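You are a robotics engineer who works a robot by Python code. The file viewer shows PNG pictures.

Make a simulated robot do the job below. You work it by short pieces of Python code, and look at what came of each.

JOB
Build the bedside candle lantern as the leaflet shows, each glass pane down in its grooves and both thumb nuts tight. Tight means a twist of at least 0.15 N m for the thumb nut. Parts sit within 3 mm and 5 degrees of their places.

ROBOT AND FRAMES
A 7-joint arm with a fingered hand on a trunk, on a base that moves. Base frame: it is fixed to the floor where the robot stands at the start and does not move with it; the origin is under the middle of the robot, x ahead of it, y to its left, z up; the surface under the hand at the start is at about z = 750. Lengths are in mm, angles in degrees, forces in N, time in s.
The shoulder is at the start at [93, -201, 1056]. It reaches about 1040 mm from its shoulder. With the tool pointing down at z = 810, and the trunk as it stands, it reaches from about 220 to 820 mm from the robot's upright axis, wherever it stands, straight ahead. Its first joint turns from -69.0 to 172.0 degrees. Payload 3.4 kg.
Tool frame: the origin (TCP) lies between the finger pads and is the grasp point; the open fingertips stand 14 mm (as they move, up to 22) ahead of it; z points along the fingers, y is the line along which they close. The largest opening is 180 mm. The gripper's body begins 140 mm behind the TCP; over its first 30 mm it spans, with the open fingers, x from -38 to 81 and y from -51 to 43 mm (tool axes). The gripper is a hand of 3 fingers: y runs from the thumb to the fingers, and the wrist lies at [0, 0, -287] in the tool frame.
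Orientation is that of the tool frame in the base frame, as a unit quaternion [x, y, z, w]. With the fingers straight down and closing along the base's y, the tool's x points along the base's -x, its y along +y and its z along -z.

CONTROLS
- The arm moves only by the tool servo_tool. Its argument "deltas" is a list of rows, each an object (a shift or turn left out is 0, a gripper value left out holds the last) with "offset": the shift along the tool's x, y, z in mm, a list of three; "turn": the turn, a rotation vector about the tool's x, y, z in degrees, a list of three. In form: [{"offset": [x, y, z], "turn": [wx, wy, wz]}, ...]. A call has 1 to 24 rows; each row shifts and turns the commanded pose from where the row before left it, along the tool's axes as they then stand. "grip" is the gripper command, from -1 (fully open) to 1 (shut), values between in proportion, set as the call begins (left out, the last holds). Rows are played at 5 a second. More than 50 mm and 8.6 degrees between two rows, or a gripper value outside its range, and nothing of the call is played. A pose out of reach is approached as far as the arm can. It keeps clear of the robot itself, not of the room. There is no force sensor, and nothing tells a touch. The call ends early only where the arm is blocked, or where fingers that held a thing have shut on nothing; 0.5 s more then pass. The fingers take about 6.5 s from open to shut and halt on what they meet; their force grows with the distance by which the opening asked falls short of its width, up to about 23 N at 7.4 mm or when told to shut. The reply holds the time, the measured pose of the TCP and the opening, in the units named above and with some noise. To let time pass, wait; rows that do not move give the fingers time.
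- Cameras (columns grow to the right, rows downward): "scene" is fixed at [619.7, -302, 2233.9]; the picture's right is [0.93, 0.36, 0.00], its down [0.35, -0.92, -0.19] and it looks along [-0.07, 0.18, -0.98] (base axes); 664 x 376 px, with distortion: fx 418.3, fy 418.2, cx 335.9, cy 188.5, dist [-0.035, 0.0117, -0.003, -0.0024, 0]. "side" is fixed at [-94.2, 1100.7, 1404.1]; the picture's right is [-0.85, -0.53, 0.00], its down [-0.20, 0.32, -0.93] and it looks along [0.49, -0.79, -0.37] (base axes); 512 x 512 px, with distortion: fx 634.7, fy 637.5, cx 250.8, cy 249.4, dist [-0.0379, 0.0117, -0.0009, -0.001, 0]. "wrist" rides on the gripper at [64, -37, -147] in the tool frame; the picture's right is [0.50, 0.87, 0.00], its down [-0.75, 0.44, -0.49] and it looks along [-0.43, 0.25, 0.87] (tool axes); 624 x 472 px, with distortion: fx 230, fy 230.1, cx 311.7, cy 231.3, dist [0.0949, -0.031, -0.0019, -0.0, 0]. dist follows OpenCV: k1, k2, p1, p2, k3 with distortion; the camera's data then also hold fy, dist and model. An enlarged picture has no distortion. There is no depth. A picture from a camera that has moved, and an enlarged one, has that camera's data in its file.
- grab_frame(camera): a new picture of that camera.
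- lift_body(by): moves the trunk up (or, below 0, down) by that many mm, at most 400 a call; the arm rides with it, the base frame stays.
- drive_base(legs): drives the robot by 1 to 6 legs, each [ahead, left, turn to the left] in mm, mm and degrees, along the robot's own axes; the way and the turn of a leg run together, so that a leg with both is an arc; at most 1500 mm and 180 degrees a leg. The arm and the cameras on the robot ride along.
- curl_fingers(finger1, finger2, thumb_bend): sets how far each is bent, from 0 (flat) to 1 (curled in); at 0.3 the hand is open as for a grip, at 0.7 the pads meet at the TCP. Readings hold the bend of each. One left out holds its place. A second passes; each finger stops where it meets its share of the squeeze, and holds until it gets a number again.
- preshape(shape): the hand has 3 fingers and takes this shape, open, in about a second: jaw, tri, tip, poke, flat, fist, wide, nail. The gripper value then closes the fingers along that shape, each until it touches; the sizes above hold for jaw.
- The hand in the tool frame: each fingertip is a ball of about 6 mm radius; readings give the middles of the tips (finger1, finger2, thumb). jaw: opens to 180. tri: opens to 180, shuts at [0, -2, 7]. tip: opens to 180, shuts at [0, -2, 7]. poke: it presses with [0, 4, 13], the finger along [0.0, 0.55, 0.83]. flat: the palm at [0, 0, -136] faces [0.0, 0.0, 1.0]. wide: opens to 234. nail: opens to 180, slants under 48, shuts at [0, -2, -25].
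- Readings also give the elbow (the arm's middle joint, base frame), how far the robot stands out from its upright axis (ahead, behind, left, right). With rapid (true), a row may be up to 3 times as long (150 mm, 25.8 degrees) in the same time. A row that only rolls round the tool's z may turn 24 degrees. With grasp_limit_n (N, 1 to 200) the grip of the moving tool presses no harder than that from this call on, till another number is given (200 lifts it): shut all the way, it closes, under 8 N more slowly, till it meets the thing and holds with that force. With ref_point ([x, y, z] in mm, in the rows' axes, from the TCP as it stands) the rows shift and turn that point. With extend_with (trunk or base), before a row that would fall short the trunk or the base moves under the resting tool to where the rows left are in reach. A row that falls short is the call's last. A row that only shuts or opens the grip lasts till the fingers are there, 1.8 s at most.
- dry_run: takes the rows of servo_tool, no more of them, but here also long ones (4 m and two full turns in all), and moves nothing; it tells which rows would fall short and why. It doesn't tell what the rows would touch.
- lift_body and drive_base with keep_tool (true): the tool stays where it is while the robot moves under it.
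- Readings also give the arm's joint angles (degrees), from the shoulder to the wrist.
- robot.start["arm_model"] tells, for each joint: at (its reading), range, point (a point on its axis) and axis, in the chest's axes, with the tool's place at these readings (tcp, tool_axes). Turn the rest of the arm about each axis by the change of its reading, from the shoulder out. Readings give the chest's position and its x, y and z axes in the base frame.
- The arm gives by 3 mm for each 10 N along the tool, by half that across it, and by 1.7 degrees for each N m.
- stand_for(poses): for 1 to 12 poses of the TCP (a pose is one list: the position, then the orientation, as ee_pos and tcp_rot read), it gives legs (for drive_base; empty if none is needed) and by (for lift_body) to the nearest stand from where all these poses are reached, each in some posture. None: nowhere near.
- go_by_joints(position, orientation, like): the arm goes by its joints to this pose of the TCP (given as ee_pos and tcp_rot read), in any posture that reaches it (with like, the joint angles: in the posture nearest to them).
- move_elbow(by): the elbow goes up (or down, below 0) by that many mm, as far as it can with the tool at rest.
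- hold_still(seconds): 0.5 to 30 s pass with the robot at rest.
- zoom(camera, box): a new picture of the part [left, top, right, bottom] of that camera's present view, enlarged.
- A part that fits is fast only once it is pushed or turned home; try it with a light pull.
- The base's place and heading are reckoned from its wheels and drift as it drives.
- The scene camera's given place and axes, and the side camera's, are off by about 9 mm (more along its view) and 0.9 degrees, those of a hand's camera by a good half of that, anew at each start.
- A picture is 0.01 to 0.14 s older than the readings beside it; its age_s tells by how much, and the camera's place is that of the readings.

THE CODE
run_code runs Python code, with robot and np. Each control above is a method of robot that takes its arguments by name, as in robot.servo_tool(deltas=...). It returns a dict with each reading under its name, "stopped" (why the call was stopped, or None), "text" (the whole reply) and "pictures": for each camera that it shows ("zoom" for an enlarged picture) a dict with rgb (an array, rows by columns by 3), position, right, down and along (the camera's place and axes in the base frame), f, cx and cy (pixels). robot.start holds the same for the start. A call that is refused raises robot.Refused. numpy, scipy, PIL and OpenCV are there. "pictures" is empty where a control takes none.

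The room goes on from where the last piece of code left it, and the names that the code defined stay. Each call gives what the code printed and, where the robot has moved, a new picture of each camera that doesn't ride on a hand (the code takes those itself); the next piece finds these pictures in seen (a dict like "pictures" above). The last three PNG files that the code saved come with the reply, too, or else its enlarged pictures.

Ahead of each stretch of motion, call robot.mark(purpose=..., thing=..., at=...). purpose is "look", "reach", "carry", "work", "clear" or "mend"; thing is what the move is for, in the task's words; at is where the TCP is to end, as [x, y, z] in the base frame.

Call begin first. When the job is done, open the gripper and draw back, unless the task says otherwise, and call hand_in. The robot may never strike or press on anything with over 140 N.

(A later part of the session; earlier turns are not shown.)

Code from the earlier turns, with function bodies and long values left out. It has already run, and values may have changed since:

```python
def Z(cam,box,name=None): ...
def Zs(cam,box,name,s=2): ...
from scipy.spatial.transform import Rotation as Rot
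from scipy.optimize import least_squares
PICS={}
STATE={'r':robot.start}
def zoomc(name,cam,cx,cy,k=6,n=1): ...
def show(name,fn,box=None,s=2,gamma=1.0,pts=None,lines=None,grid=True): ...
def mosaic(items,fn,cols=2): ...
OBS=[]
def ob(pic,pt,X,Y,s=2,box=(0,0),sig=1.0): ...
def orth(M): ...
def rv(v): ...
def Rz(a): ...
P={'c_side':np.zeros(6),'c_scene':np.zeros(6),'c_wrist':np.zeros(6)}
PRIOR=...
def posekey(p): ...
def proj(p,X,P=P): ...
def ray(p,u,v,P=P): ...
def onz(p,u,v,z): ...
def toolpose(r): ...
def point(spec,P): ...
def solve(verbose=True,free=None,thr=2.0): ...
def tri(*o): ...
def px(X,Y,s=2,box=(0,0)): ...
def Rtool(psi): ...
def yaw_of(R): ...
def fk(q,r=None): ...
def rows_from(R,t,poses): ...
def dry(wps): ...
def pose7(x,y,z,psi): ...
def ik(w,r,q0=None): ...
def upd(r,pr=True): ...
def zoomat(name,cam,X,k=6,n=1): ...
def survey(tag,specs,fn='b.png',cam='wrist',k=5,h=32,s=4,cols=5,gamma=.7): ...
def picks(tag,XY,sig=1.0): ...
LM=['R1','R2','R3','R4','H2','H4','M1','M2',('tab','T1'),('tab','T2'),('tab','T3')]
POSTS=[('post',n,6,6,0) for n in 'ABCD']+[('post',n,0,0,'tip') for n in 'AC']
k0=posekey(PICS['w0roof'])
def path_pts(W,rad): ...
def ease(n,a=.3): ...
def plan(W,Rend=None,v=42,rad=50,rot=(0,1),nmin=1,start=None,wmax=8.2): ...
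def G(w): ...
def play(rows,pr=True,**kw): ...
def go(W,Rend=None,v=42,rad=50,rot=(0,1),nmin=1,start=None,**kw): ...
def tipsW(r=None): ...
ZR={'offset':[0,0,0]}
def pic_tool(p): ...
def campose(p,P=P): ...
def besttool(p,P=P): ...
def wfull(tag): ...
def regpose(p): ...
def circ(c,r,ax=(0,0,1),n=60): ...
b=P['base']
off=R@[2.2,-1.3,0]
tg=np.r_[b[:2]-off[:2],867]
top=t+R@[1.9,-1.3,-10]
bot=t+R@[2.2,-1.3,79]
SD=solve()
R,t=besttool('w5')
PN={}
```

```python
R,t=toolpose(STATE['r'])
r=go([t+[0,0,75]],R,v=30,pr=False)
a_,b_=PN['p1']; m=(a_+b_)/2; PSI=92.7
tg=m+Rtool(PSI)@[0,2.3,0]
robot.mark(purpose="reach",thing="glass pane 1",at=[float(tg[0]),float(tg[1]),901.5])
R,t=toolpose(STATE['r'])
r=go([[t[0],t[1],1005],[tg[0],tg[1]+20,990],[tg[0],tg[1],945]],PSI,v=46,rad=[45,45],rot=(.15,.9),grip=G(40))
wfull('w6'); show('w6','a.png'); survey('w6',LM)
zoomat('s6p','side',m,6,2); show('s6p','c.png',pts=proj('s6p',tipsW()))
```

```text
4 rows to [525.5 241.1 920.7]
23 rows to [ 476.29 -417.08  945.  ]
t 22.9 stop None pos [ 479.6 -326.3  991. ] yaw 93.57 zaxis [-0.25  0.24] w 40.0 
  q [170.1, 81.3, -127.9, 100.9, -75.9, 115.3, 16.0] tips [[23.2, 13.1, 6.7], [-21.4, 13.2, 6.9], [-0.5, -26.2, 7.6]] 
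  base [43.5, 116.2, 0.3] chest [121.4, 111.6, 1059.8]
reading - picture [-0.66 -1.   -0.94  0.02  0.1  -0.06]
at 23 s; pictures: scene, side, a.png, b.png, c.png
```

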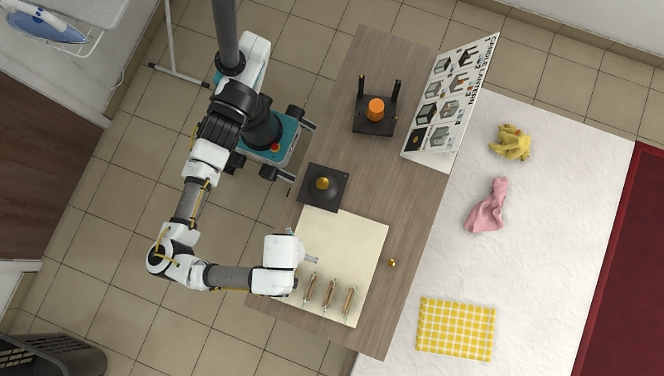

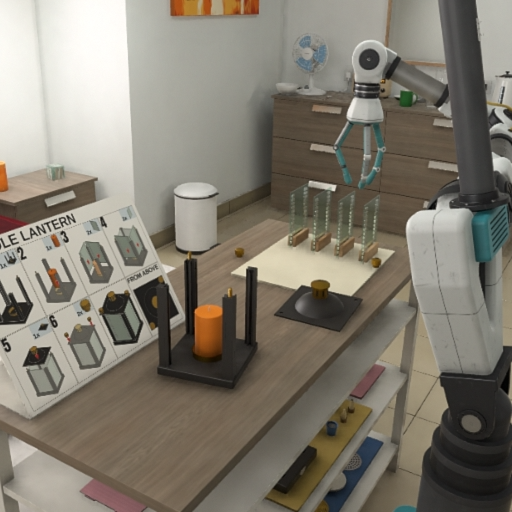

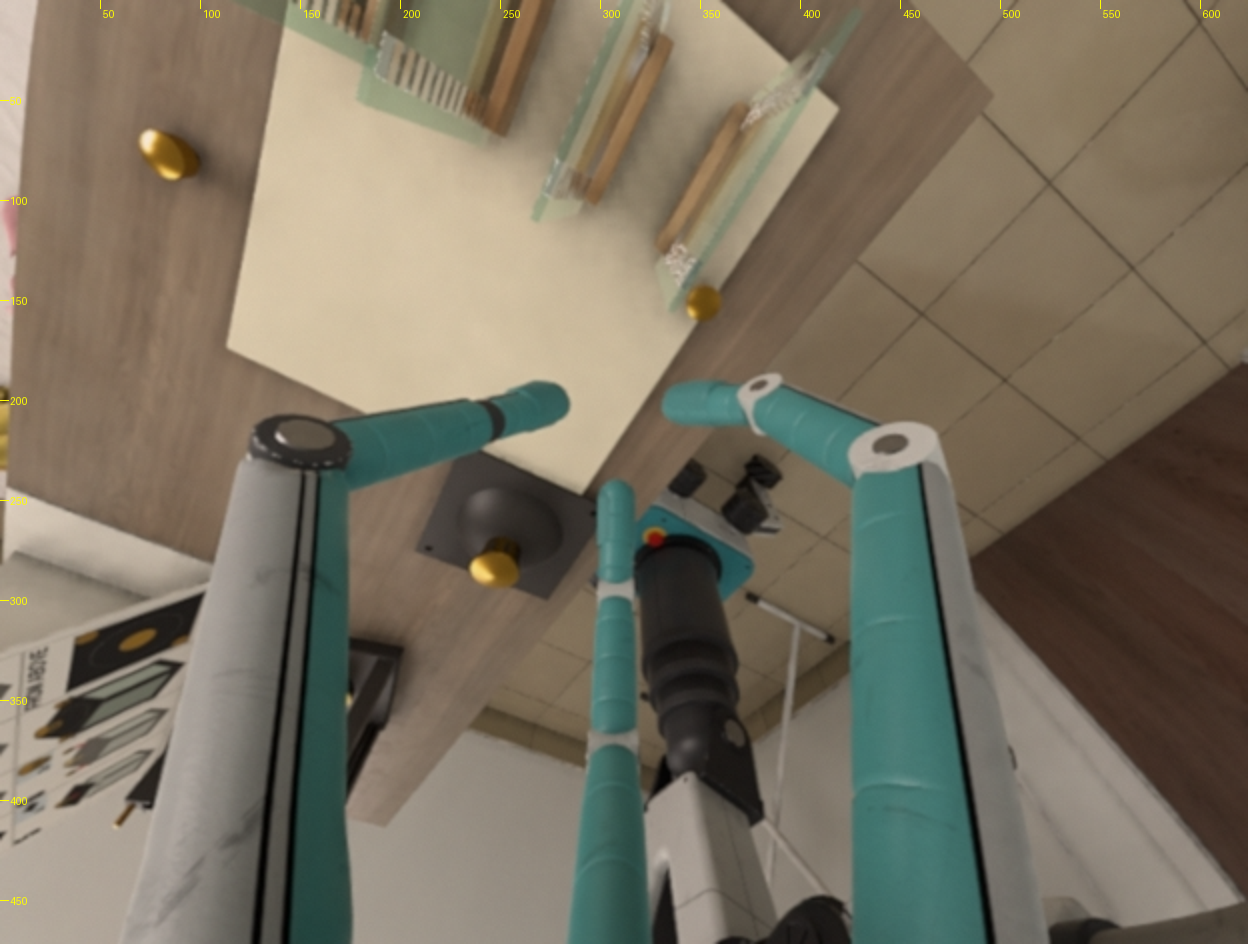

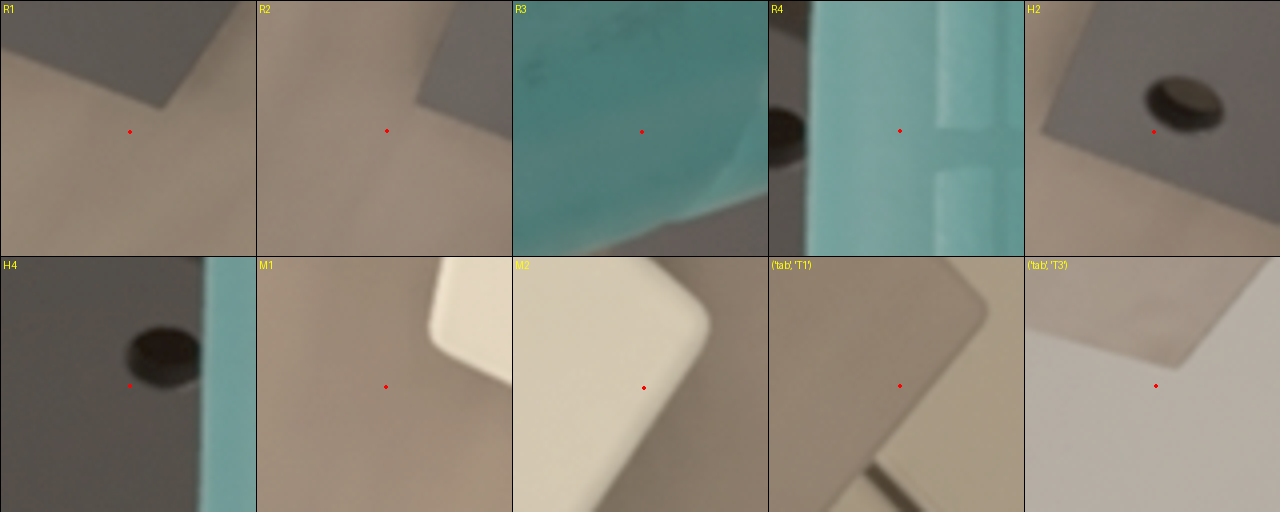

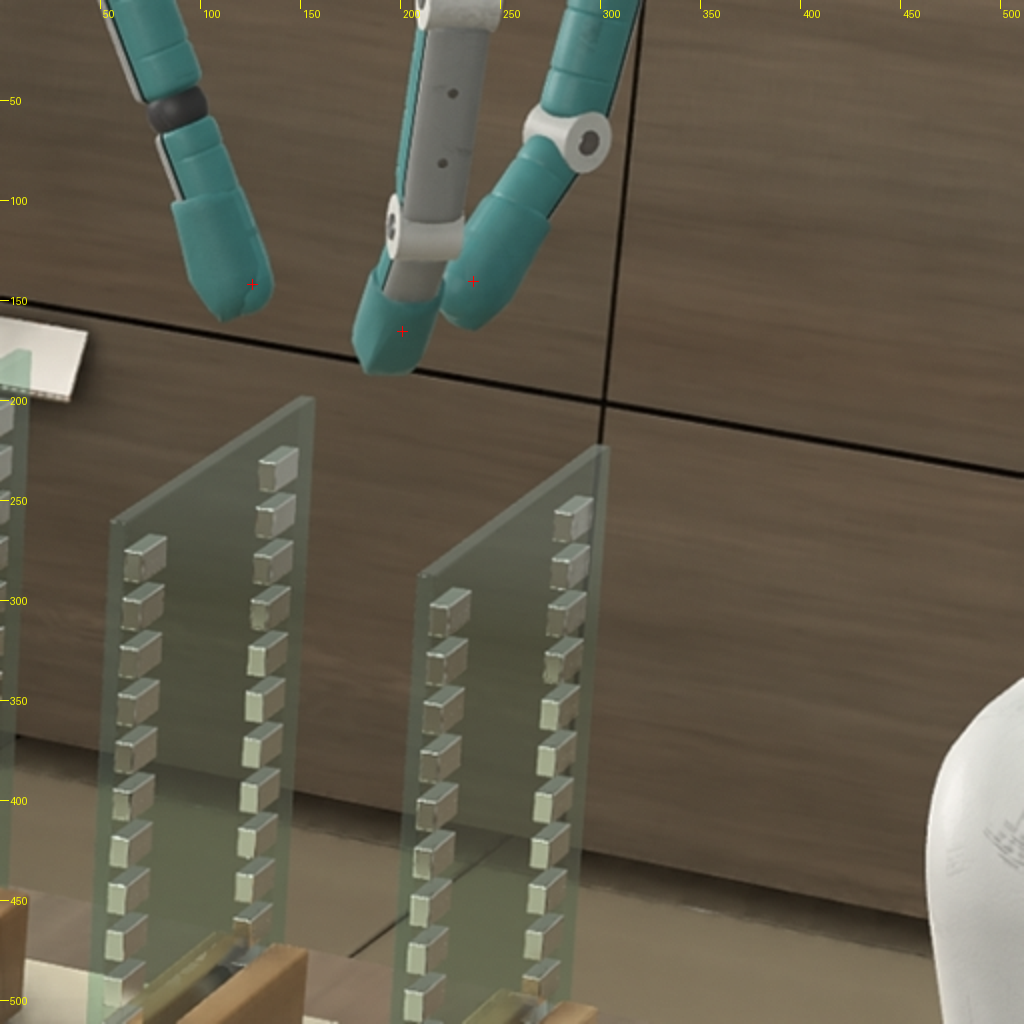

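```python
print(r['text'])
picks('w6',[(163,110),(414,103),(1184,104),(165,357),(428,343,3),(715,318,4),(991,311),(1177,371)])
SD=solve()
for k in P:
    if k[0] in 'cbzn': print(k,P[k],SD[k])
print(besttool('w6'))
zoomat('w6p','wrist',PN['p1'][0]*.5+PN['p2'][1]*.5-[0,0,10],2.6,3); show('w6p','a.png')
def dryrows(rows):
    r=robot.dry_run(deltas=rows); print('dry:',r['would fall short']); return r['would fall short']
dryrows(plan([[tg[0],tg[1],945]],PSI))
dryrows(plan([[tg[0],-350,950],[tg[0],tg[1],945],[tg[0],tg[1],900]],PSI))
```

```text
time: 22.9
ee_pos: [479.6, -326.3, 991.0]
tcp_rot: [0.729, -0.685, -0.003, 0.0]
grip_width: 40.0
shape: jaw
bend: [0.61, 0.62, 0.61]
fingertips: [[23.2, 13.1, 6.7], [-21.4, 13.2, 6.9], [-0.5, -26.2, 7.6]]
joint angles: [170.1, 81.3, -127.9, 100.9, -75.9, 115.3, 16.0]
elbow: [189.2, -461.8, 1124.5]
out of reach, approached as far as the arm can: row 18 (row 18: joint 1, 6 at its end (1 is at the shoulder); short by 13.0 mm and 0.0 degrees)
joints allow a turn about the tool's z of: [150.0, -180.0]
trunk travel left (down, up): [-167.0, 376.0]
robot x, y, heading: [43.5, 116.2, 0.3]
stands out: [513.0, 285.0, 271.0, 653.0]
chest position: [121.4, 111.6, 1059.8]
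chest axes: [[0.9689, 0.0005, -0.2475], [0.001, 1.0, 0.0062], [0.2475, -0.0062, 0.9689]]
rms 0.7302124165353497
  out sT2 ('post', 'C', -12, 6, 0) [ 90. 101.] [-2.05  0.75]
  out w4_13 ('post', 'C', 6, 6, 0) [318. 240.] [-0.04  3.66]
  out w4_14 ('post', 'D', 6, 6, 0) [318. 248.] [-2.24  0.64]
  out w4_19 ('post', 'C', -6, -6, 0) [319. 246.] [-0.41 -2.32]
  out w5_14 ('post', 'D', 6, 6, 0) [310. 238.] [-9.96  3.5 ]
  out w5_20 ('post', 'D', -6, -6, 0) [305. 243.] [ 4.06 -1.94]
c_side [-3.12  0.74 10.9   0.34  0.44 -1.01] [2.31 1.42 2.71 0.04 0.1  0.06]
c_scene [ 3.79 -2.17  4.9  -0.74 -1.23 -0.38] [2.96 2.64 2.74 0.1  0.12 0.1 ]
c_wrist [ 2.07 -2.13 -1.49  0.02  0.23 -0.15] [0.82 0.86 1.06 0.06 0.08 0.11]
ztab [750.55] [1.37]
base [528.14 241.79  14.41] [0.79 0.76 0.11]
bdim [ 64.19 929.93  16.24] [0.14 1.19 0.14]
n_378.5_-230.0_1201.6 [ 0.48  1.98 -0.08  0.03  0.01  0.05] [0.88 0.9  0.39 0.07 0.07 0.08]
n_424.3_-109.6_1201.0 [-0.41 -0.88  0.17  0.03 -0.08  0.07] [0.76 0.8  0.44 0.08 0.09 0.07]
n_757.5_-118.2_1033.5 [ 0.2  -0.53  0.18 -0.06 -0.06 -0.24] [0.51 0.52 0.46 0.07 0.07 0.07]
n_757.9_-113.7_978.5 [-0.04 -1.05 -0.79 -0.   -0.02  0.01] [0.59 0.53 0.66 0.07 0.1  0.08]
n_581.0_192.9_1152.6 [ 0.96 -1.5  -0.49 -0.06  0.02  0.15] [0.58 0.61 0.46 0.08 0.09 0.08]
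n_577.2_191.1_1015.8 [-0.19 -1.21 -0.44 -0.09 -0.17  0.01] [0.58 0.61 0.44 0.07 0.09 0.07]
n_521.4_-387.2_1139.0 [-0.14  1.56 -0.59  0.09 -0.07 -0.05] [0.76 1.01 0.51 0.07 0.12 0.08]
(array([[ 0.06, -1.  , -0.  ],
       [-1.  , -0.06,  0.01],
       [-0.01,  0.  , -1.  ]]), array([ 480.12, -323.74,  991.35]))
dry: row 1, 2, 3 (row 1: joint 1, 6 at its end (1 is at the shoulder); short by 9.0 mm and 0.0 degrees; another posture of the arm reaches the last pose; with extend_with the robot looks for a place from which the rows are in reach)
dry: row 3 (row 3: joint 1, 6 at its end (1 is at the shoulder); short by 39.0 mm and 0.0 degrees; another posture of the arm reaches the last pose; with extend_with the robot looks for a place from which the rows are in reach)
at 23 s; pictures: scene, side, a.png
```

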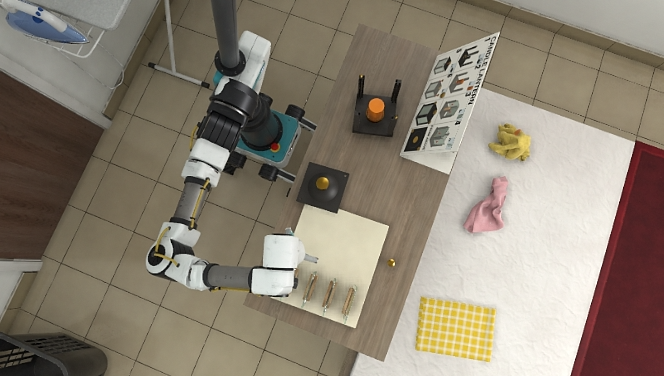

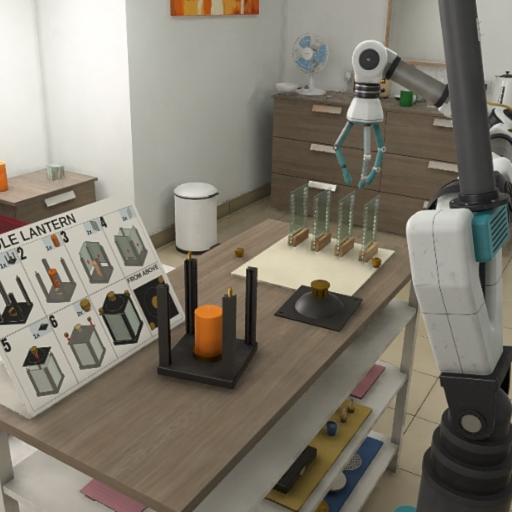

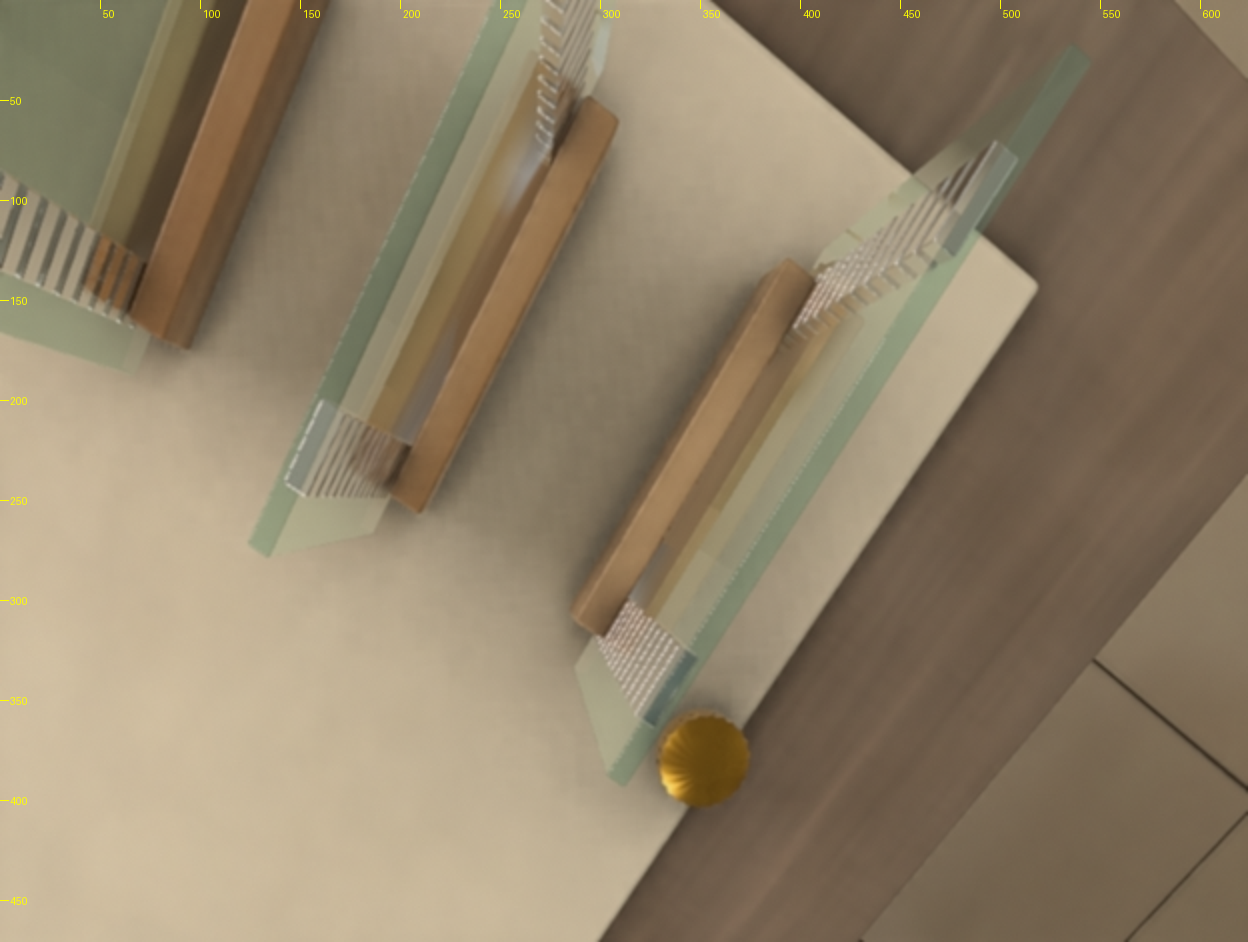

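```python
def ik1(w,r,q1,q0):
    Rt=Rtool(w[3])
    def f(x):
        R,t,_=fk(np.r_[q1,x],r); return np.r_[t-w[:3],5*np.degrees(Rot.from_matrix(orth(R.T@Rt)).as_rotvec())]
    s=least_squares(f,q0); return s.x,np.linalg.norm(s.fun)
cur=STATE['r']
for dz in (0,100):
  ch={'chest position':np.array(cur['chest position'])+[0,0,dz],'chest axes':cur['chest axes']}
  for w in [(480,-326,991,93),(476,-417,945,93),(684,-408,945,93),(500,-200,1000,93),(500,-50,1100,93)]:
    print(dz,w); q=np.array(cur['joint angles'][1:])
    for q1 in range(170,60,-15):
        q,e=ik1(np.array(w,float),ch,q1,q)
        if e>1: break
        print('   ',q1,q.round(),fk(np.r_[q1,q],ch)[2][3].round())
```

```text
0 (480, -326, 991, 93)
    170 [  81. -129.  100.  -76.  115.   16.] [ 188. -461. 1123.]
    155 [  82. -112.  100.  -78.  117.   16.] [ 196. -462. 1110.]
    140 [ 83. -95. 100. -79. 119.  17.] [ 203. -462. 1100.]
    125 [ 83. -78. 100. -81. 121.  17.] [ 209. -462. 1090.]
    110 [ 82. -62. 100. -82. 124.  18.] [ 217. -461. 1079.]
    95 [ 80. -44. 100. -85. 127.  18.] [ 228. -460. 1063.]
    80 [ 75. -24. 100. -89. 133.  18.] [ 251. -453. 1035.]
0 (476, -417, 945, 93)
    170 [  90. -128.   93.  -89.  117.    0.] [ 164. -470. 1068.]
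    155 [  90. -114.   93.  -89.  117.    0.] [ 163. -470. 1068.]
    140 [ 90. -99.  93. -89. 117.   0.] [ 163. -470. 1069.]
    125 [ 90. -84.  93. -89. 117.   0.] [ 163. -470. 1069.]
    110 [ 90. -69.  93. -88. 117.   0.] [ 163. -470. 1069.]
    95 [ 90. -54.  93. -88. 117.   0.] [ 163. -470. 1070.]
    80 [ 90. -39.  93. -88. 117.   0.] [ 162. -470. 1070.]
    65 [ 91. -24.  93. -88. 117.   0.] [ 162. -470. 1072.]
0 (684, -408, 945, 93)
0 (500, -200, 1000, 93)
    170 [  65. -135.  107.  -63.  100.   31.] [ 232. -424. 1213.]
    155 [  69. -116.  106.  -67.  106.   34.] [ 253. -433. 1176.]
    140 [ 70. -98. 106. -70. 111.  36.] [ 270. -435. 1147.]
    125 [ 69. -79. 106. -73. 117.  38.] [ 288. -434. 1119.]
    110 [ 67. -60. 106. -77. 123.  40.] [ 310. -428. 1089.]
    95 [ 61. -40. 106. -82. 132.  43.] [ 342. -411. 1047.]
    80 [  39.   -8.  106. -101.  158.   42.] [ 425. -323.  961.]
0 (500, -50, 1100, 93)
    170 [  42. -128.  100.  -45.   97.   41.] [ 278. -324. 1323.]
    155 [  46. -107.   98.  -53.  106.   49.] [ 326. -341. 1273.]
    140 [ 46. -87.  98. -59. 114.  56.] [ 369. -341. 1226.]
    125 [ 43. -66.  97. -66. 125.  62.] [ 414. -325. 1175.]
    110 [ 33. -43.  97. -75. 139.  70.] [ 467. -276. 1113.]
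100 (480, -326, 991, 93)
    170 [  89. -138.  107.  -83.  107.   16.] [ 170. -469. 1173.]
    155 [  89. -123.  107.  -84.  107.   16.] [ 171. -469. 1171.]
    140 [  89. -108.  107.  -84.  107.   16.] [ 172. -469. 1169.]
    125 [ 89. -92. 107. -84. 108.  16.] [ 172. -469. 1167.]
    110 [ 89. -77. 107. -84. 108.  16.] [ 173. -469. 1166.]
    95 [ 89. -62. 107. -84. 108.  16.] [ 174. -469. 1164.]
    80 [ 89. -47. 107. -85. 109.  16.] [ 174. -469. 1162.]
    65 [ 88. -31. 107. -85. 109.  16.] [ 176. -469. 1158.]
100 (476, -417, 945, 93)
    170 [  98. -137.   99.  -95.  110.   -0.] [ 143. -468. 1114.]
    155 [  97. -124.   99.  -93.  107.    0.] [ 138. -470. 1129.]
    140 [  96. -111.   99.  -91.  105.    0.] [ 135. -470. 1140.]
    125 [ 95. -97.  99. -90. 104.   0.] [ 133. -471. 1149.]
    110 [ 95. -84.  99. -89. 102.   0.] [ 131. -471. 1158.]
    95 [ 96. -70.  99. -88. 100.   0.] [ 129. -471. 1167.]
    80 [ 97. -57.  99. -86.  98.   0.] [ 127. -470. 1178.]
    65 [ 98. -45.  99. -84.  96.  -0.] [ 125. -469. 1193.]
100 (684, -408, 945, 93)
100 (500, -200, 1000, 93)
    170 [  67. -148.  114.  -69.   87.   32.] [ 229. -432. 1296.]
    155 [  72. -129.  114.  -73.   94.   34.] [ 241. -443. 1252.]
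    140 [  74. -111.  114.  -76.   99.   36.] [ 250. -447. 1224.]
    125 [ 75. -93. 114. -78. 103.  37.] [ 259. -448. 1200.]
    110 [ 74. -76. 114. -80. 107.  38.] [ 268. -447. 1176.]
    95 [ 72. -58. 114. -83. 112.  39.] [ 279. -443. 1149.]
    80 [ 68. -39. 114. -87. 120.  39.] [ 296. -433. 1111.]
    65 [ 53. -14. 114. -98. 137.  38.] [ 339. -388. 1030.]
100 (500, -50, 1100, 93)
    170 [  43. -138.  111.  -48.   82.   42.] [ 279. -331. 1416.]
    155 [  49. -118.  110.  -56.   92.   50.] [ 320. -358. 1357.]
    140 [ 51. -99. 109. -63. 101.  56.] [ 354. -366. 1306.]
    125 [ 51. -80. 109. -68. 110.  60.] [ 385. -362. 1256.]
    110 [ 46. -60. 109. -74. 120.  65.] [ 419. -343. 1200.]
    95 [ 36. -39. 108. -82. 136.  70.] [ 460. -293. 1129.]
at 23 s; pictures: none, as the robot has not moved
```

```python
for nm,s1,t1,s2,t2 in [('p1',(784,289),(334,133),(923,187),(206,499)),('p2',(546,245),(548,212),(695,149),(423,579)),('p3',(318,207),(764,290),(474,112),(644,660)),('p4',(97,166),(986,370),(261,77),(864,741))]:
    P[nm+'a'],P[nm+'b']=PN[nm]
    ob('sP',nm+'a',*s1); ob('tP',nm+'a',*t1,sig=2); ob('sP',nm+'b',*s2); ob('tP',nm+'b',*t2)
ob('w6p','p1a',616,783); ob('w6p','p1b',1083,52); ob('w6p','p2a',258,552)
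robot.mark(purpose="reach",thing="glass pane 1",at=[float(tg[0]),float(tg[1]),901.5])
r=upd(robot.lift_body(by=120,keep_tool=True)); print(r['text'])
SD=solve()
for k in P:
    if k[0] in 'cbzp': print(k,P[k],SD[k])
dryrows(plan([[tg[0],tg[1],945]],PSI))
```

```text
t 25.5 stop None pos [ 481.4 -325.4  989.8] yaw 93.56 zaxis [-0.32 -0.01] w 40.0 
  q [151.4, 81.0, -137.5, 101.9, -81.2, 97.1, 14.3] tips [[23.2, 13.1, 6.7], [-21.4, 13.2, 6.9], [-0.5, -26.2, 7.6]] 
  base [43.5, 116.2, 0.3] chest [72.8, 111.0, 1179.9]
time: 25.5
ee_pos: [481.4, -325.4, 989.8]
tcp_rot: [0.729, -0.685, -0.002, 0.002]
grip_width: 40.0
shape: jaw
bend: [0.61, 0.62, 0.61]
fingertips: [[23.2, 13.1, 6.7], [-21.4, 13.2, 6.9], [-0.5, -26.2, 7.6]]
joint angles: [151.4, 81.0, -137.5, 101.9, -81.2, 97.1, 14.3]
elbow: [151.6, -458.6, 1235.1]
trunk travel left (down, up): [-287.0, 256.0]
robot x, y, heading: [43.5, 116.2, 0.3]
stands out: [513.0, 285.0, 271.0, 655.0]
chest position: [72.8, 111.0, 1179.9]
chest axes: [[0.9963, -0.0007, -0.0864], [0.0012, 1.0, 0.0061], [0.0864, -0.0062, 0.9962]]
rms 0.6959385401638919
  out sT2 ('post', 'C', -12, 6, 0) [ 90. 101.] [-2.15  0.81]
  out w4_13 ('post', 'C', 6, 6, 0) [318. 240.] [-0.04  3.61]
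  out w4_14 ('post', 'D', 6, 6, 0) [318. 248.] [-2.26  0.66]
  out w4_19 ('post', 'C', -6, -6, 0) [319. 246.] [-0.41 -2.36]
  out w5_14 ('post', 'D', 6, 6, 0) [310. 238.] [-9.87  3.53]
  out w5_20 ('post', 'D', -6, -6, 0) [305. 243.] [ 4.19 -1.92]
c_side [-3.85  0.68 10.6   0.33  0.48 -0.98] [2.24 1.41 2.7  0.04 0.09 0.06]
c_scene [ 6.67 -1.94  4.69 -0.73 -1.35 -0.36] [2.51 2.46 2.7  0.1  0.1  0.1 ]
c_wrist [ 2.09 -2.13 -1.61  0.03  0.23 -0.13] [0.82 0.85 1.06 0.06 0.08 0.11]
ztab [750.44] [1.37]
base [528.15 241.77  14.37] [0.78 0.76 0.11]
bdim [ 64.2  929.99  16.25] [0.14 1.19 0.14]
p1a [ 476.78 -362.63  915.56] [0.99 1.04 1.31]
p1b [ 481.81 -476.5   915.81] [1.11 1.22 1.36]
p2a [ 546.48 -359.7   916.18] [1.01 1.02 1.32]
p2b [ 551.38 -473.45  915.94] [1.21 1.31 1.38]
p3a [ 615.82 -356.75  915.63] [1.26 1.48 1.39]
p3b [ 621.36 -470.34  916.14] [1.25 1.3  1.39]
p4a [ 685.82 -353.97  916.23] [1.31 1.48 1.4 ]
p4b [ 690.8  -467.21  916.21] [1.31 1.31 1.4 ]
Traceback (most recent call last):
  File "code25", line 11, in <module>
    dryrows(plan([[tg[0],tg[1],945]],PSI))
    ~~~~~~~^^^^^^^^^^^^^^^^^^^^^^^^^^^^^^^
  File "code23", line 10, in dryrows
    r=robot.dry_run(deltas=rows); print('dry:',r['would fall short']); return r['would fall short']
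                                               ~^^^^^^^^^^^^^^^^^^^^
KeyError: 'would fall short'
at 26 s; pictures: scene, side
```

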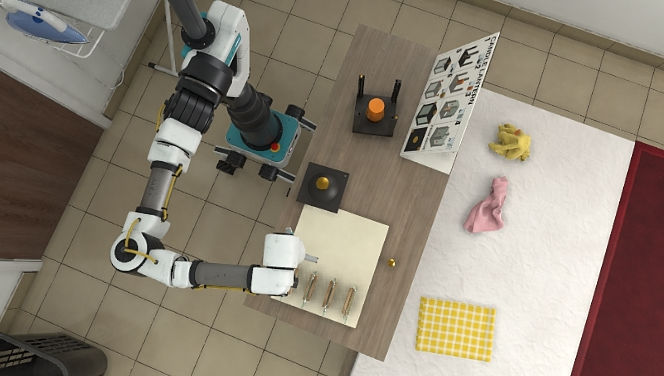

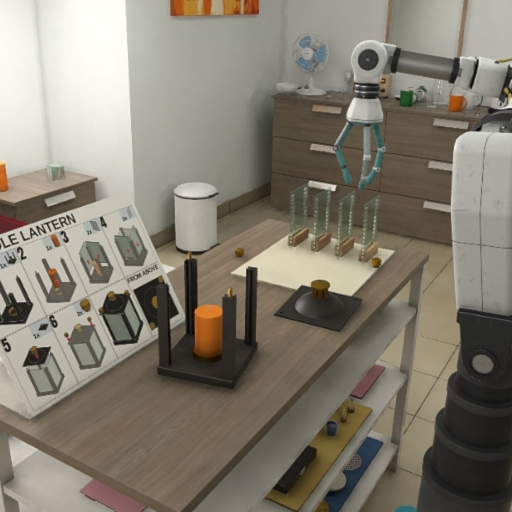

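```python
def dryrows(rows):
    r=robot.dry_run(deltas=rows); s=r.get('would fall short')
    if s: print('dry:',s)
    return s
def go(W,Rend=None,v=42,rad=50,rot=(0,1),nmin=1,start=None,**kw):
    rows=plan(W,Rend,v,rad,rot,nmin,start); print(len(rows),'rows to',np.array(W[-1]))
    if dryrows(rows[:24]): raise RuntimeError('would fall short')
    r=play(rows,**kw)
    if 'out of reach' in r['text']: print(r['text'])
    return r
dry([(477,-419,945,93),(477,-419,901,93),(477,-419,960,93),(560,0,1105,100),(590,257,1105,104),(590,257,912,104),(590,257,980,104),(686,-410,960,93),(686,-410,900,93),(686,-410,960,93),(600,0,1110,150),(512,304,1110,194),(512,304,912,194),(512,304,1000,194),(452,-75,850,120),(770,-238,800,90),(770,-238,765,90),(432,-364,780,90)])
m=(P['p1a']+P['p1b'])/2; PSI=92.55; tg=m+Rtool(PSI)@[0,2.3,0]
robot.mark(purpose="reach",thing="glass pane 1",at=[float(tg[0]),float(tg[1]),900.5])
R,t=toolpose(STATE['r']); t=(t+besttool('w6')[1])/2
r=go([[tg[0],tg[1],965],[tg[0],tg[1],900.5]],PSI,v=25,rad=30,start=(R,t))
wfull('w7'); show('w7','a.png'); survey('w7',LM+['p1a','p1b','p2a','p2b','p3a','p4a'])
zoomat('s7p','side',m,6,2); show('s7p','c.png',pts=proj('s7p',tipsW()))
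```

```text
Traceback (most recent call last):
  File "code26", line 12, in <module>
    dry([(477,-419,945,93),(477,-419,901,93),(477,-419,960,93),(560,0,1105,100),(590,257,1105,104),(590,257,912,104),(590,257,980,104),(686,-410,960,93),(686,-410,900,93),(686,-410,960,93),(600,0,1110,150),(512,304,1110,194),(512,304,912,194),(512,304,1000,194),(452,-75,850,120),(770,-238,800,90),(770,-238,765,90),(432,-364,780,90)])
    ~~~^^^^^^^^^^^^^^^^^^^^^^^^^^^^^^^^^^^^^^^^^^^^^^^^^^^^^^^^^^^^^^^^^^^^^^^^^^^^^^^^^^^^^^^^^^^^^^^^^^^^^^^^^^^^^^^^^^^^^^^^^^^^^^^^^^^^^^^^^^^^^^^^^^^^^^^^^^^^^^^^^^^^^^^^^^^^^^^^^^^^^^^^^^^^^^^^^^^^^^^^^^^^^^^^^^^^^^^^^^^^^^^^^^^^^^^^^^^^^^^^^^^^^^^^^^^^^^^^^^^^^^^^^^^^^^^^^^^^^^^^^^^^^^^^^^^^^^^^^^^^^^^^^^^^^^^^^^^^^^^^^^^^^^^^
  File "code10", line 39, in dry
    r=robot.dry_run(deltas=rows_from(R,t,[(Rtool(w[3]),np.array(w[:3],float)) for w in wps])); print(r['text']); return r
Refused: row 18 goes too far
at 26 s; pictures: scene, side
```

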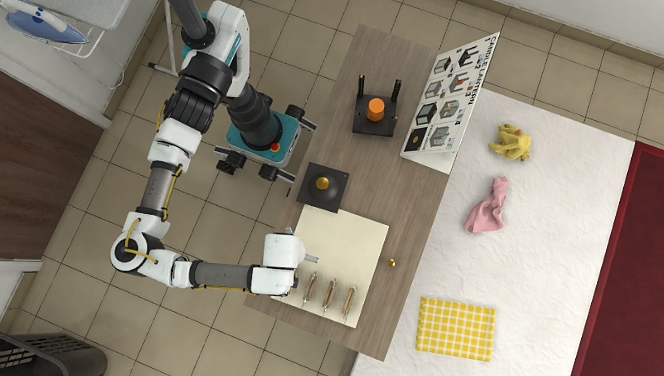

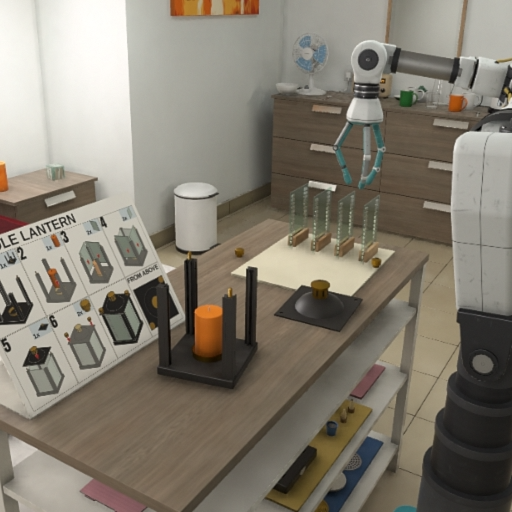

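```python
dry([(477,-419,945,93),(477,-419,901,93),(477,-419,960,93),(560,0,1105,100),(590,257,1105,104),(590,257,912,104),(590,257,980,104),(686,-410,960,93),(686,-410,900,93),(686,-410,960,93),(600,0,1110,150),(512,304,1110,194),(512,304,912,194)])
dry([(452,-75,850,120),(770,-238,800,90),(770,-238,765,90),(432,-364,780,90)])
```

```text
every row is in reach
fingertips at the last pose, as now bent (base frame): [[539.0, 296.0, 907.0], [496.0, 286.0, 907.0], [508.0, 329.0, 907.0]]
every row is in reach
fingertips at the last pose, as now bent (base frame): [[418.0, -387.0, 774.0], [419.0, -342.0, 774.0], [457.0, -364.0, 774.0]]
at 26 s; pictures: scene, side
```

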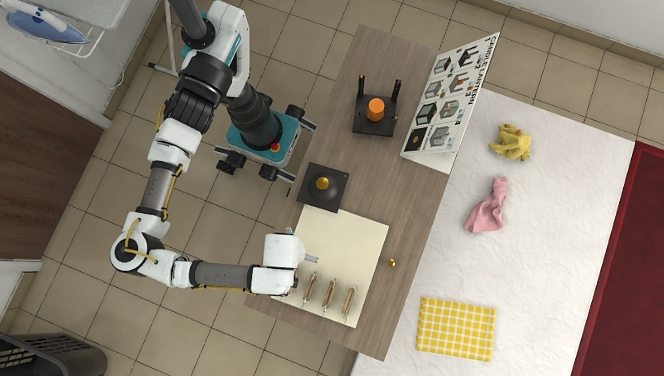

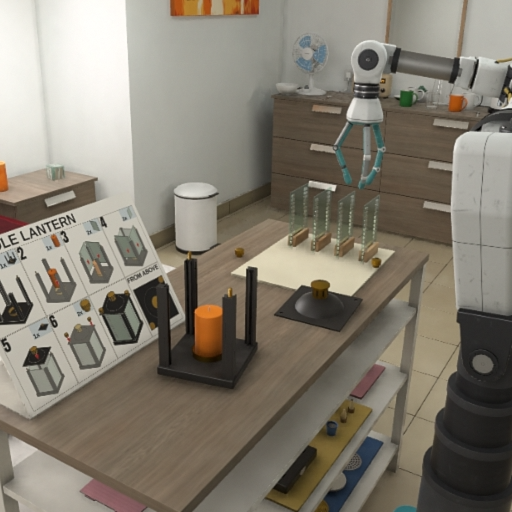

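```python
m=(P['p1a']+P['p1b'])/2; PSI=92.55; tg=m+Rtool(PSI)@[0,2.3,0]
robot.mark(purpose="reach",thing="glass pane 1",at=[float(tg[0]),float(tg[1]),900.5])
R,t=toolpose(STATE['r']); t=(t+besttool('w6')[1])/2
r=go([[tg[0],tg[1],965],[tg[0],tg[1],900.5]],PSI,v=25,rad=30,start=(R,t))
wfull('w7'); show('w7','a.png'); survey('w7',LM+['p1a','p1b','p2a','p2b','p3a','p4a'])
zoomat('s7p','side',m,6,2); show('s7p','c.png',pts=proj('s7p',tipsW()))
```

```text
9 rows to [ 477.   -419.67  900.5 ]
t 27.7 stop None pos [ 476.8 -420.6  900.7] yaw 92.43 zaxis [0.08 0.24] w 40.0 
  q [138.1, 90.3, -130.7, 93.4, -90.3, 92.3, 0.6] tips [[23.2, 13.1, 6.7], [-21.4, 13.2, 6.9], [-0.5, -26.2, 7.6]] 
  base [43.5, 116.2, 0.3] chest [73.7, 110.7, 1180.6]
reading - picture [ 0.63 -0.79 -1.35 -0.02 -0.02 -0.08]
at 28 s; pictures: scene, side, a.png, b.png, c.png
```

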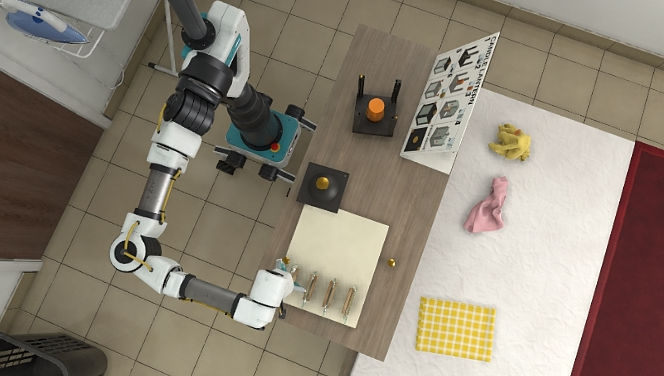

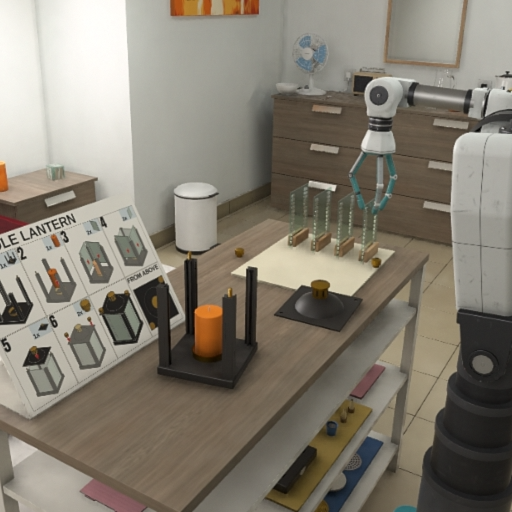

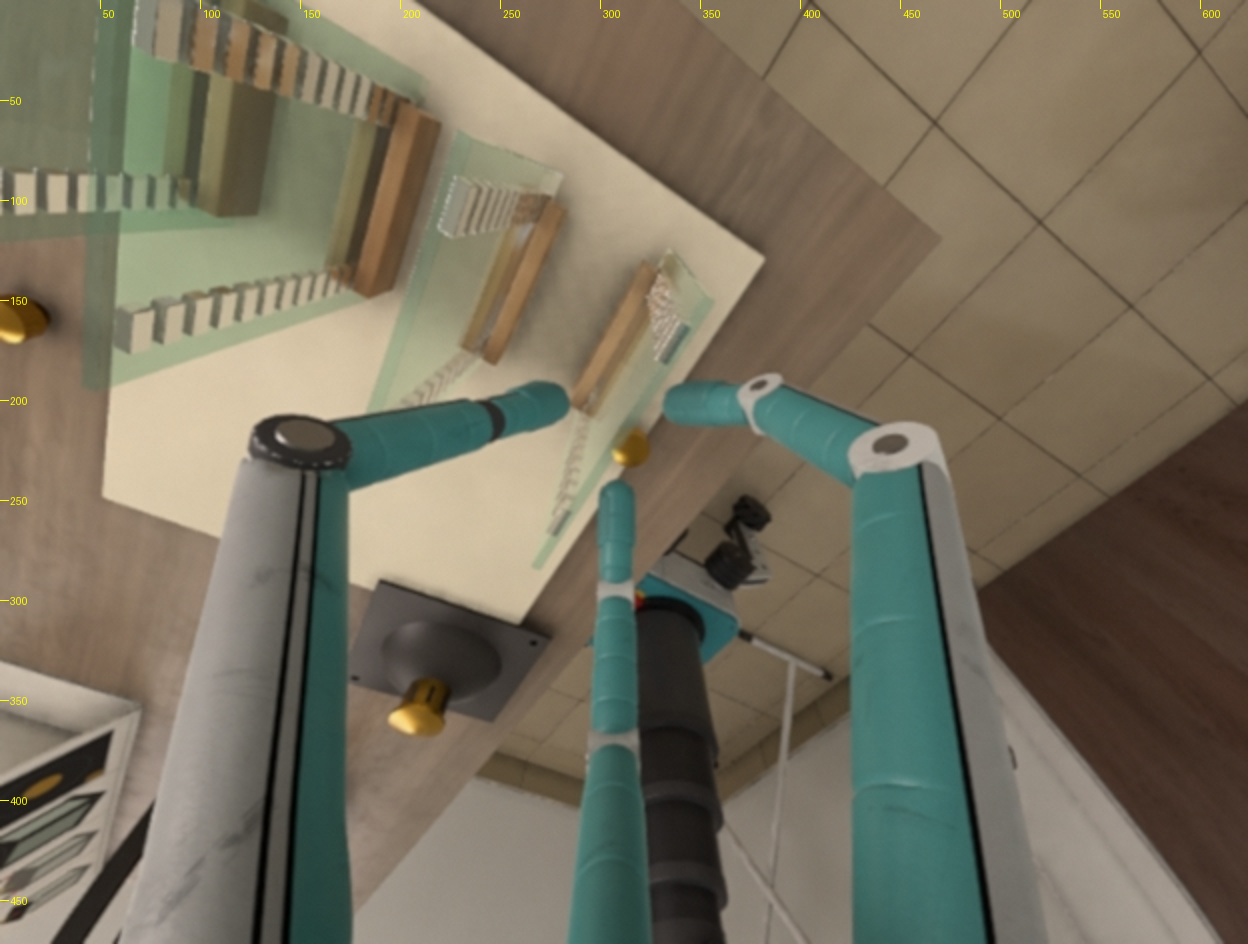

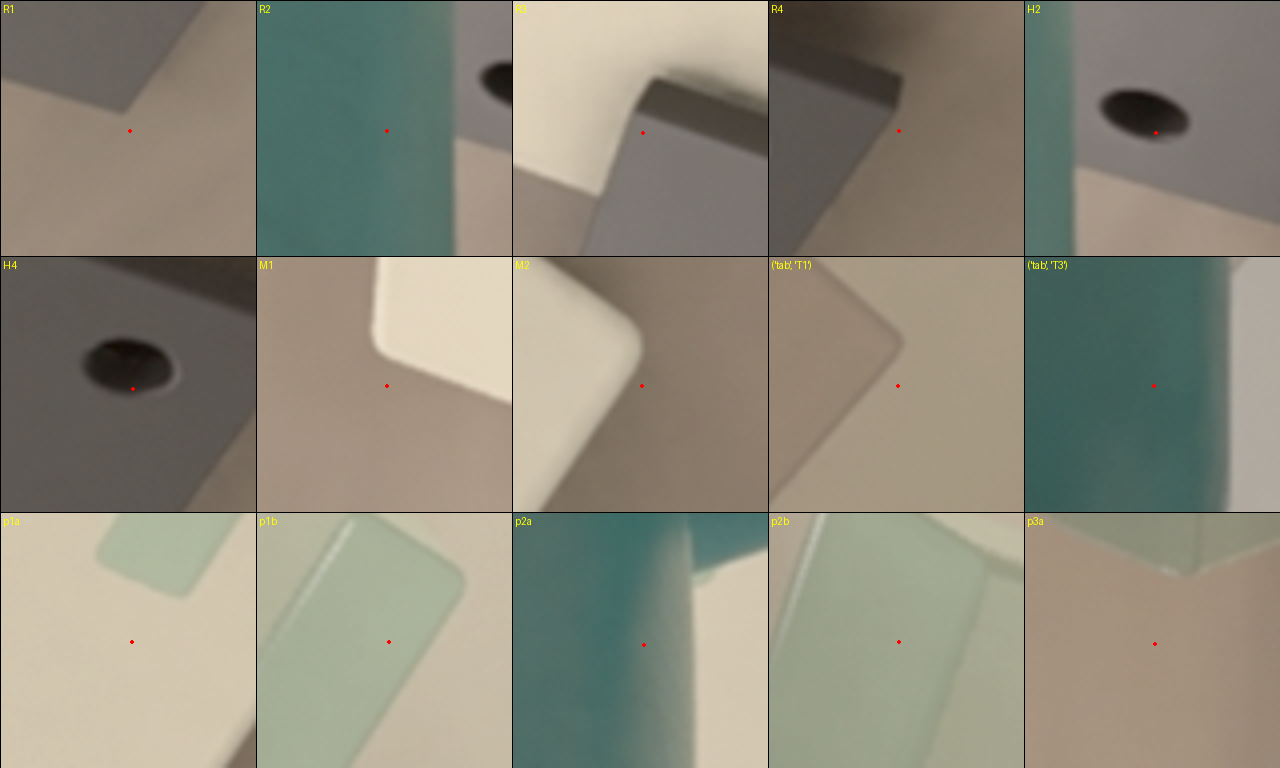

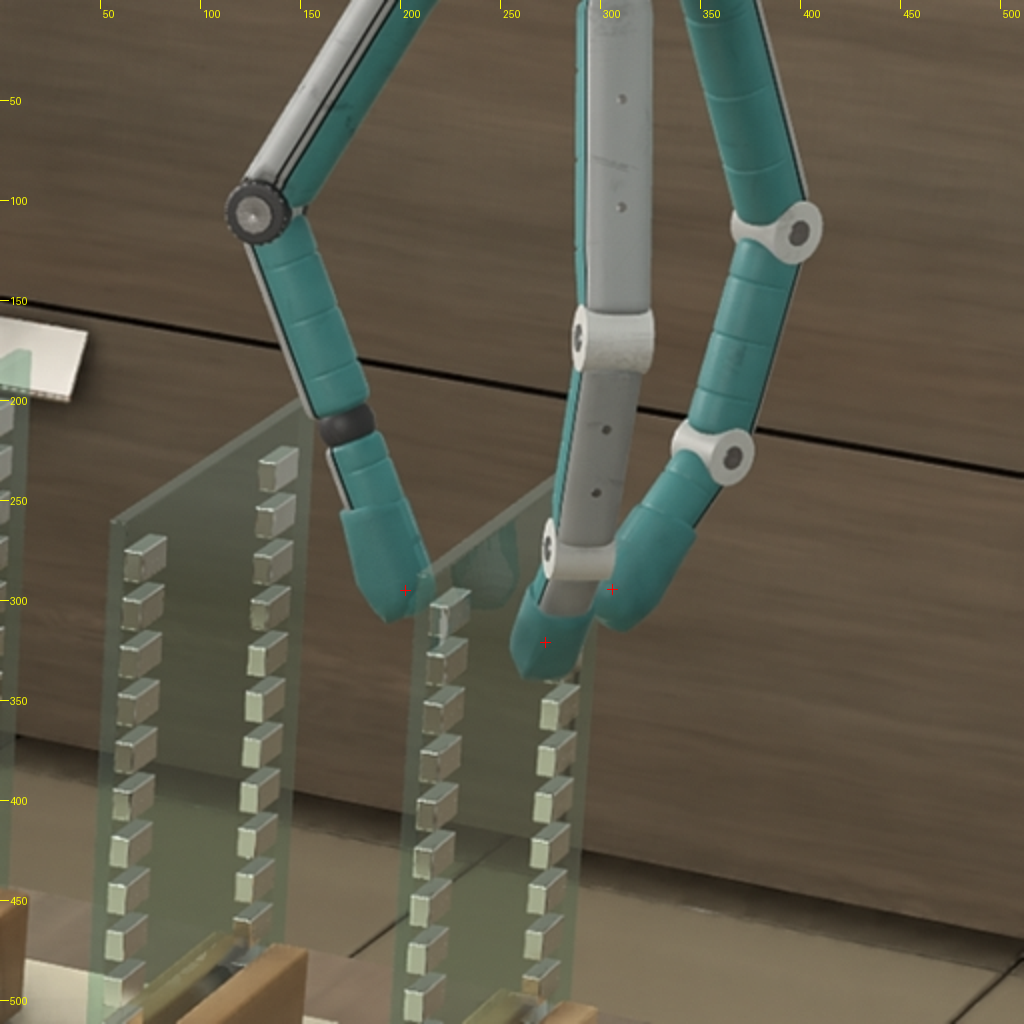

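```python
picks('w7',[(124,114),(635,111),(897,108),(1145,114),(129,366),(372,353,3),(649,342,4),(906,343),(139,579,1.5),(416,543,1.5)])
for k in PRIOR:
    if k.startswith('n_') and k!=k0: PRIOR[k]=(PRIOR[k][0],np.array([1.5,1.5,1.0,.15,.15,.15]))
def regpose(p):
    R,t=pic_tool(p); R2,t2=toolpose(p['state']); m=.5*np.r_[t2-t,np.degrees(Rot.from_matrix(R2@R.T).as_rotvec())]
    PRIOR[posekey(p)]=(m,np.array([1.5,1.5,1.0,.15,.15,.15])); P.setdefault(posekey(p),m.copy())
OBS[:]=[o for o in OBS if o[0] not in('w5_14',)]
SD=solve()
for k in P:
    if k[0] in 'cbzpn': print(k,P[k],SD[k])
R,t=besttool('w7'); print(t,R.T@(P['p1a']-t),R.T@(P['p1b']-t),np.linalg.norm(P['p1a']-P['p1b']))
zoomc('w7f','wrist',308,205,2.7,3); show('w7f','a.png',pts=proj('w7f',t+np.array(STATE['r']['fingertips'])@R.T))
```

```text
rms 0.5777972330054353
  out sT2 ('post', 'C', -12, 6, 0) [ 90. 101.] [-2.19  0.85]
  out w4_13 ('post', 'C', 6, 6, 0) [318. 240.] [0.05 3.65]
  out w4_14 ('post', 'D', 6, 6, 0) [318. 248.] [-2.43  0.71]
  out w4_19 ('post', 'C', -6, -6, 0) [319. 246.] [-0.35 -2.32]
c_side [-3.08  0.82 11.33  0.34  0.44 -1.  ] [2.68 1.44 2.98 0.04 0.11 0.06]
c_scene [ 7.12 -1.64  4.82 -0.73 -1.36 -0.41] [2.58 2.49 2.77 0.1  0.1  0.11]
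c_wrist [ 1.66 -1.92 -1.49  0.03  0.28 -0.17] [1.02 0.94 1.09 0.06 0.08 0.11]
ztab [750.46] [1.36]
base [528.16 241.57  14.41] [1.09 1.04 0.12]
bdim [ 64.19 929.92  16.28] [0.15 1.19 0.14]
n_378.5_-230.0_1201.6 [ 0.5   1.85 -0.12  0.01  0.01  0.04] [1.13 1.26 0.39 0.06 0.07 0.07]
n_424.3_-109.6_1201.0 [-0.44 -0.97  0.11  0.01 -0.08  0.06] [1.08 1.2  0.46 0.08 0.09 0.07]
n_757.5_-118.2_1033.5 [ 0.02 -0.84  0.07 -0.06 -0.06 -0.25] [0.7  0.73 0.47 0.07 0.07 0.07]
n_757.9_-113.7_978.5 [-0.32 -1.38 -0.9  -0.   -0.03 -0.01] [0.79 0.74 0.7  0.07 0.1  0.07]
n_581.0_192.9_1152.6 [ 0.93 -2.01 -0.58 -0.05  0.02  0.13] [0.85 0.93 0.47 0.07 0.09 0.07]
n_577.2_191.1_1015.8 [-0.21 -1.91 -0.45 -0.06 -0.16 -0.01] [0.84 0.93 0.45 0.07 0.09 0.07]
n_521.4_-387.2_1139.0 [ 0.43  1.19 -0.5   0.08 -0.01 -0.04] [0.86 0.96 0.48 0.07 0.09 0.07]
p1a [ 477.34 -362.85  915.4 ] [1.2  1.12 1.25]
p1b [ 482.42 -476.78  915.63] [1.33 1.24 1.3 ]
p2a [ 547.04 -359.81  916.16] [1.22 1.12 1.31]
p2b [ 551.98 -473.58  915.92] [1.4  1.37 1.37]
p3a [ 616.32 -356.84  915.6 ] [1.41 1.55 1.38]
p3b [ 621.95 -470.41  916.13] [1.42 1.37 1.38]
p4a [ 686.3 -354.   916.2] [1.45 1.56 1.4 ]
p4b [ 691.37 -467.23  916.19] [1.46 1.39 1.39]
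n_515.6_-482.6_1049.2 [-0.16  1.32 -0.13 -0.05  0.05  0.02] [0.97 1.09 0.51 0.08 0.08 0.07]
[ 476.01 -418.49  901.92] [-55.58  -3.8  -13.27] [ 58.47  -3.83 -13.93] 114.04546813173152
at 28 s; pictures: a.png
```

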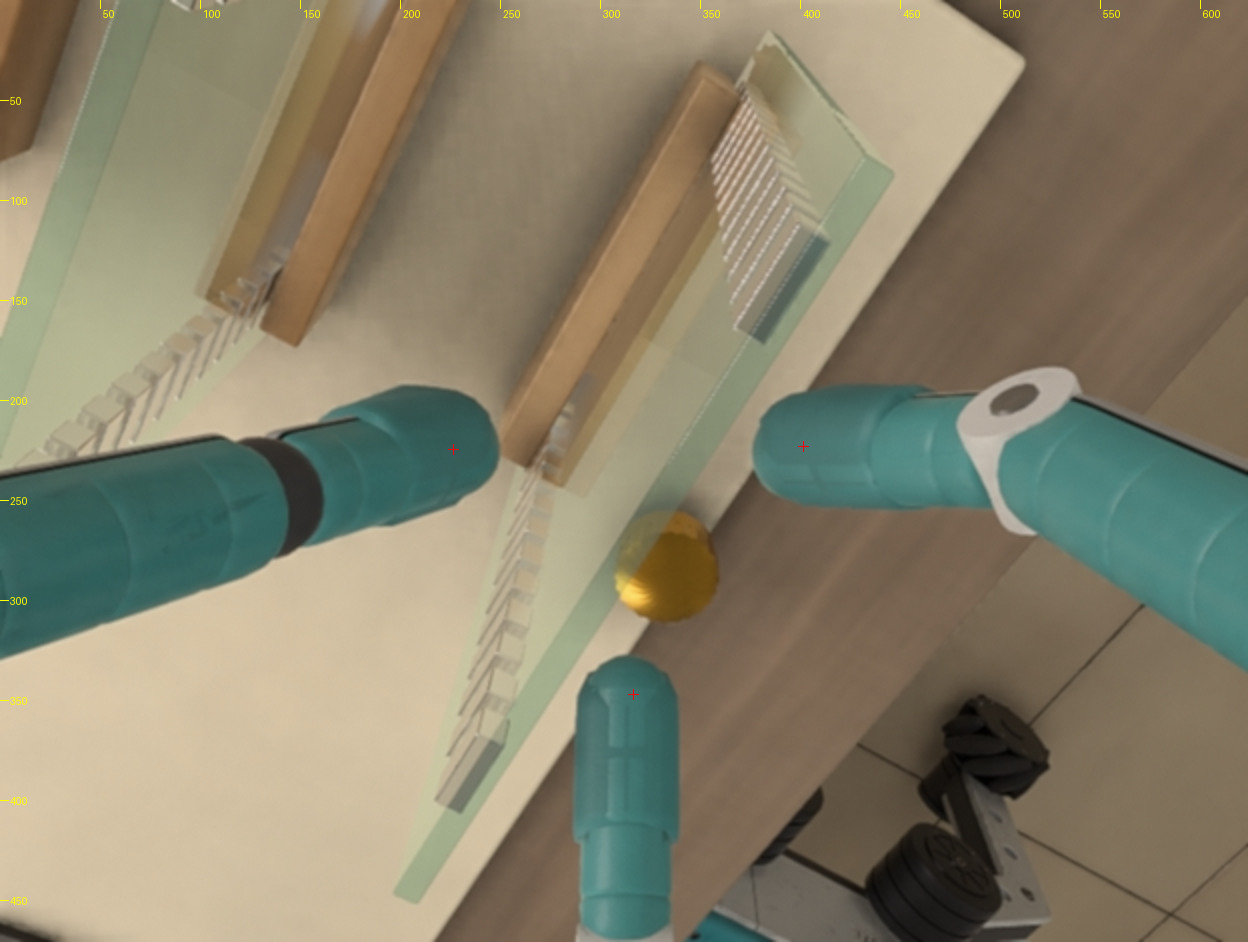

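```python
r=play([ZR],grip=1,grasp_limit_n=16)
wfull('w8'); zoomc('w8f','wrist',308,205,2.7,3); show('w8f','a.png')
zoomat('s8p','side',m-[0,0,65],5,2); show('s8p','b.png')
```

```text
t 30.7 stop None pos [ 475.4 -422.3  900.8] yaw 92.43 zaxis [0.16 0.17] w 4.8 
  q [138.0, 90.4, -130.7, 93.4, -90.3, 92.2, 0.6] tips [[4.3, 4.6, 5.7], [-2.5, 3.4, 7.3], [-0.2, -7.9, 5.9]] 
  base [43.5, 116.2, 0.3] chest [73.8, 110.4, 1180.6]
reading - picture [-0.97 -2.25 -1.03 -0.05 -0.   -0.14]
at 31 s; pictures: scene, side, a.png, b.png
```

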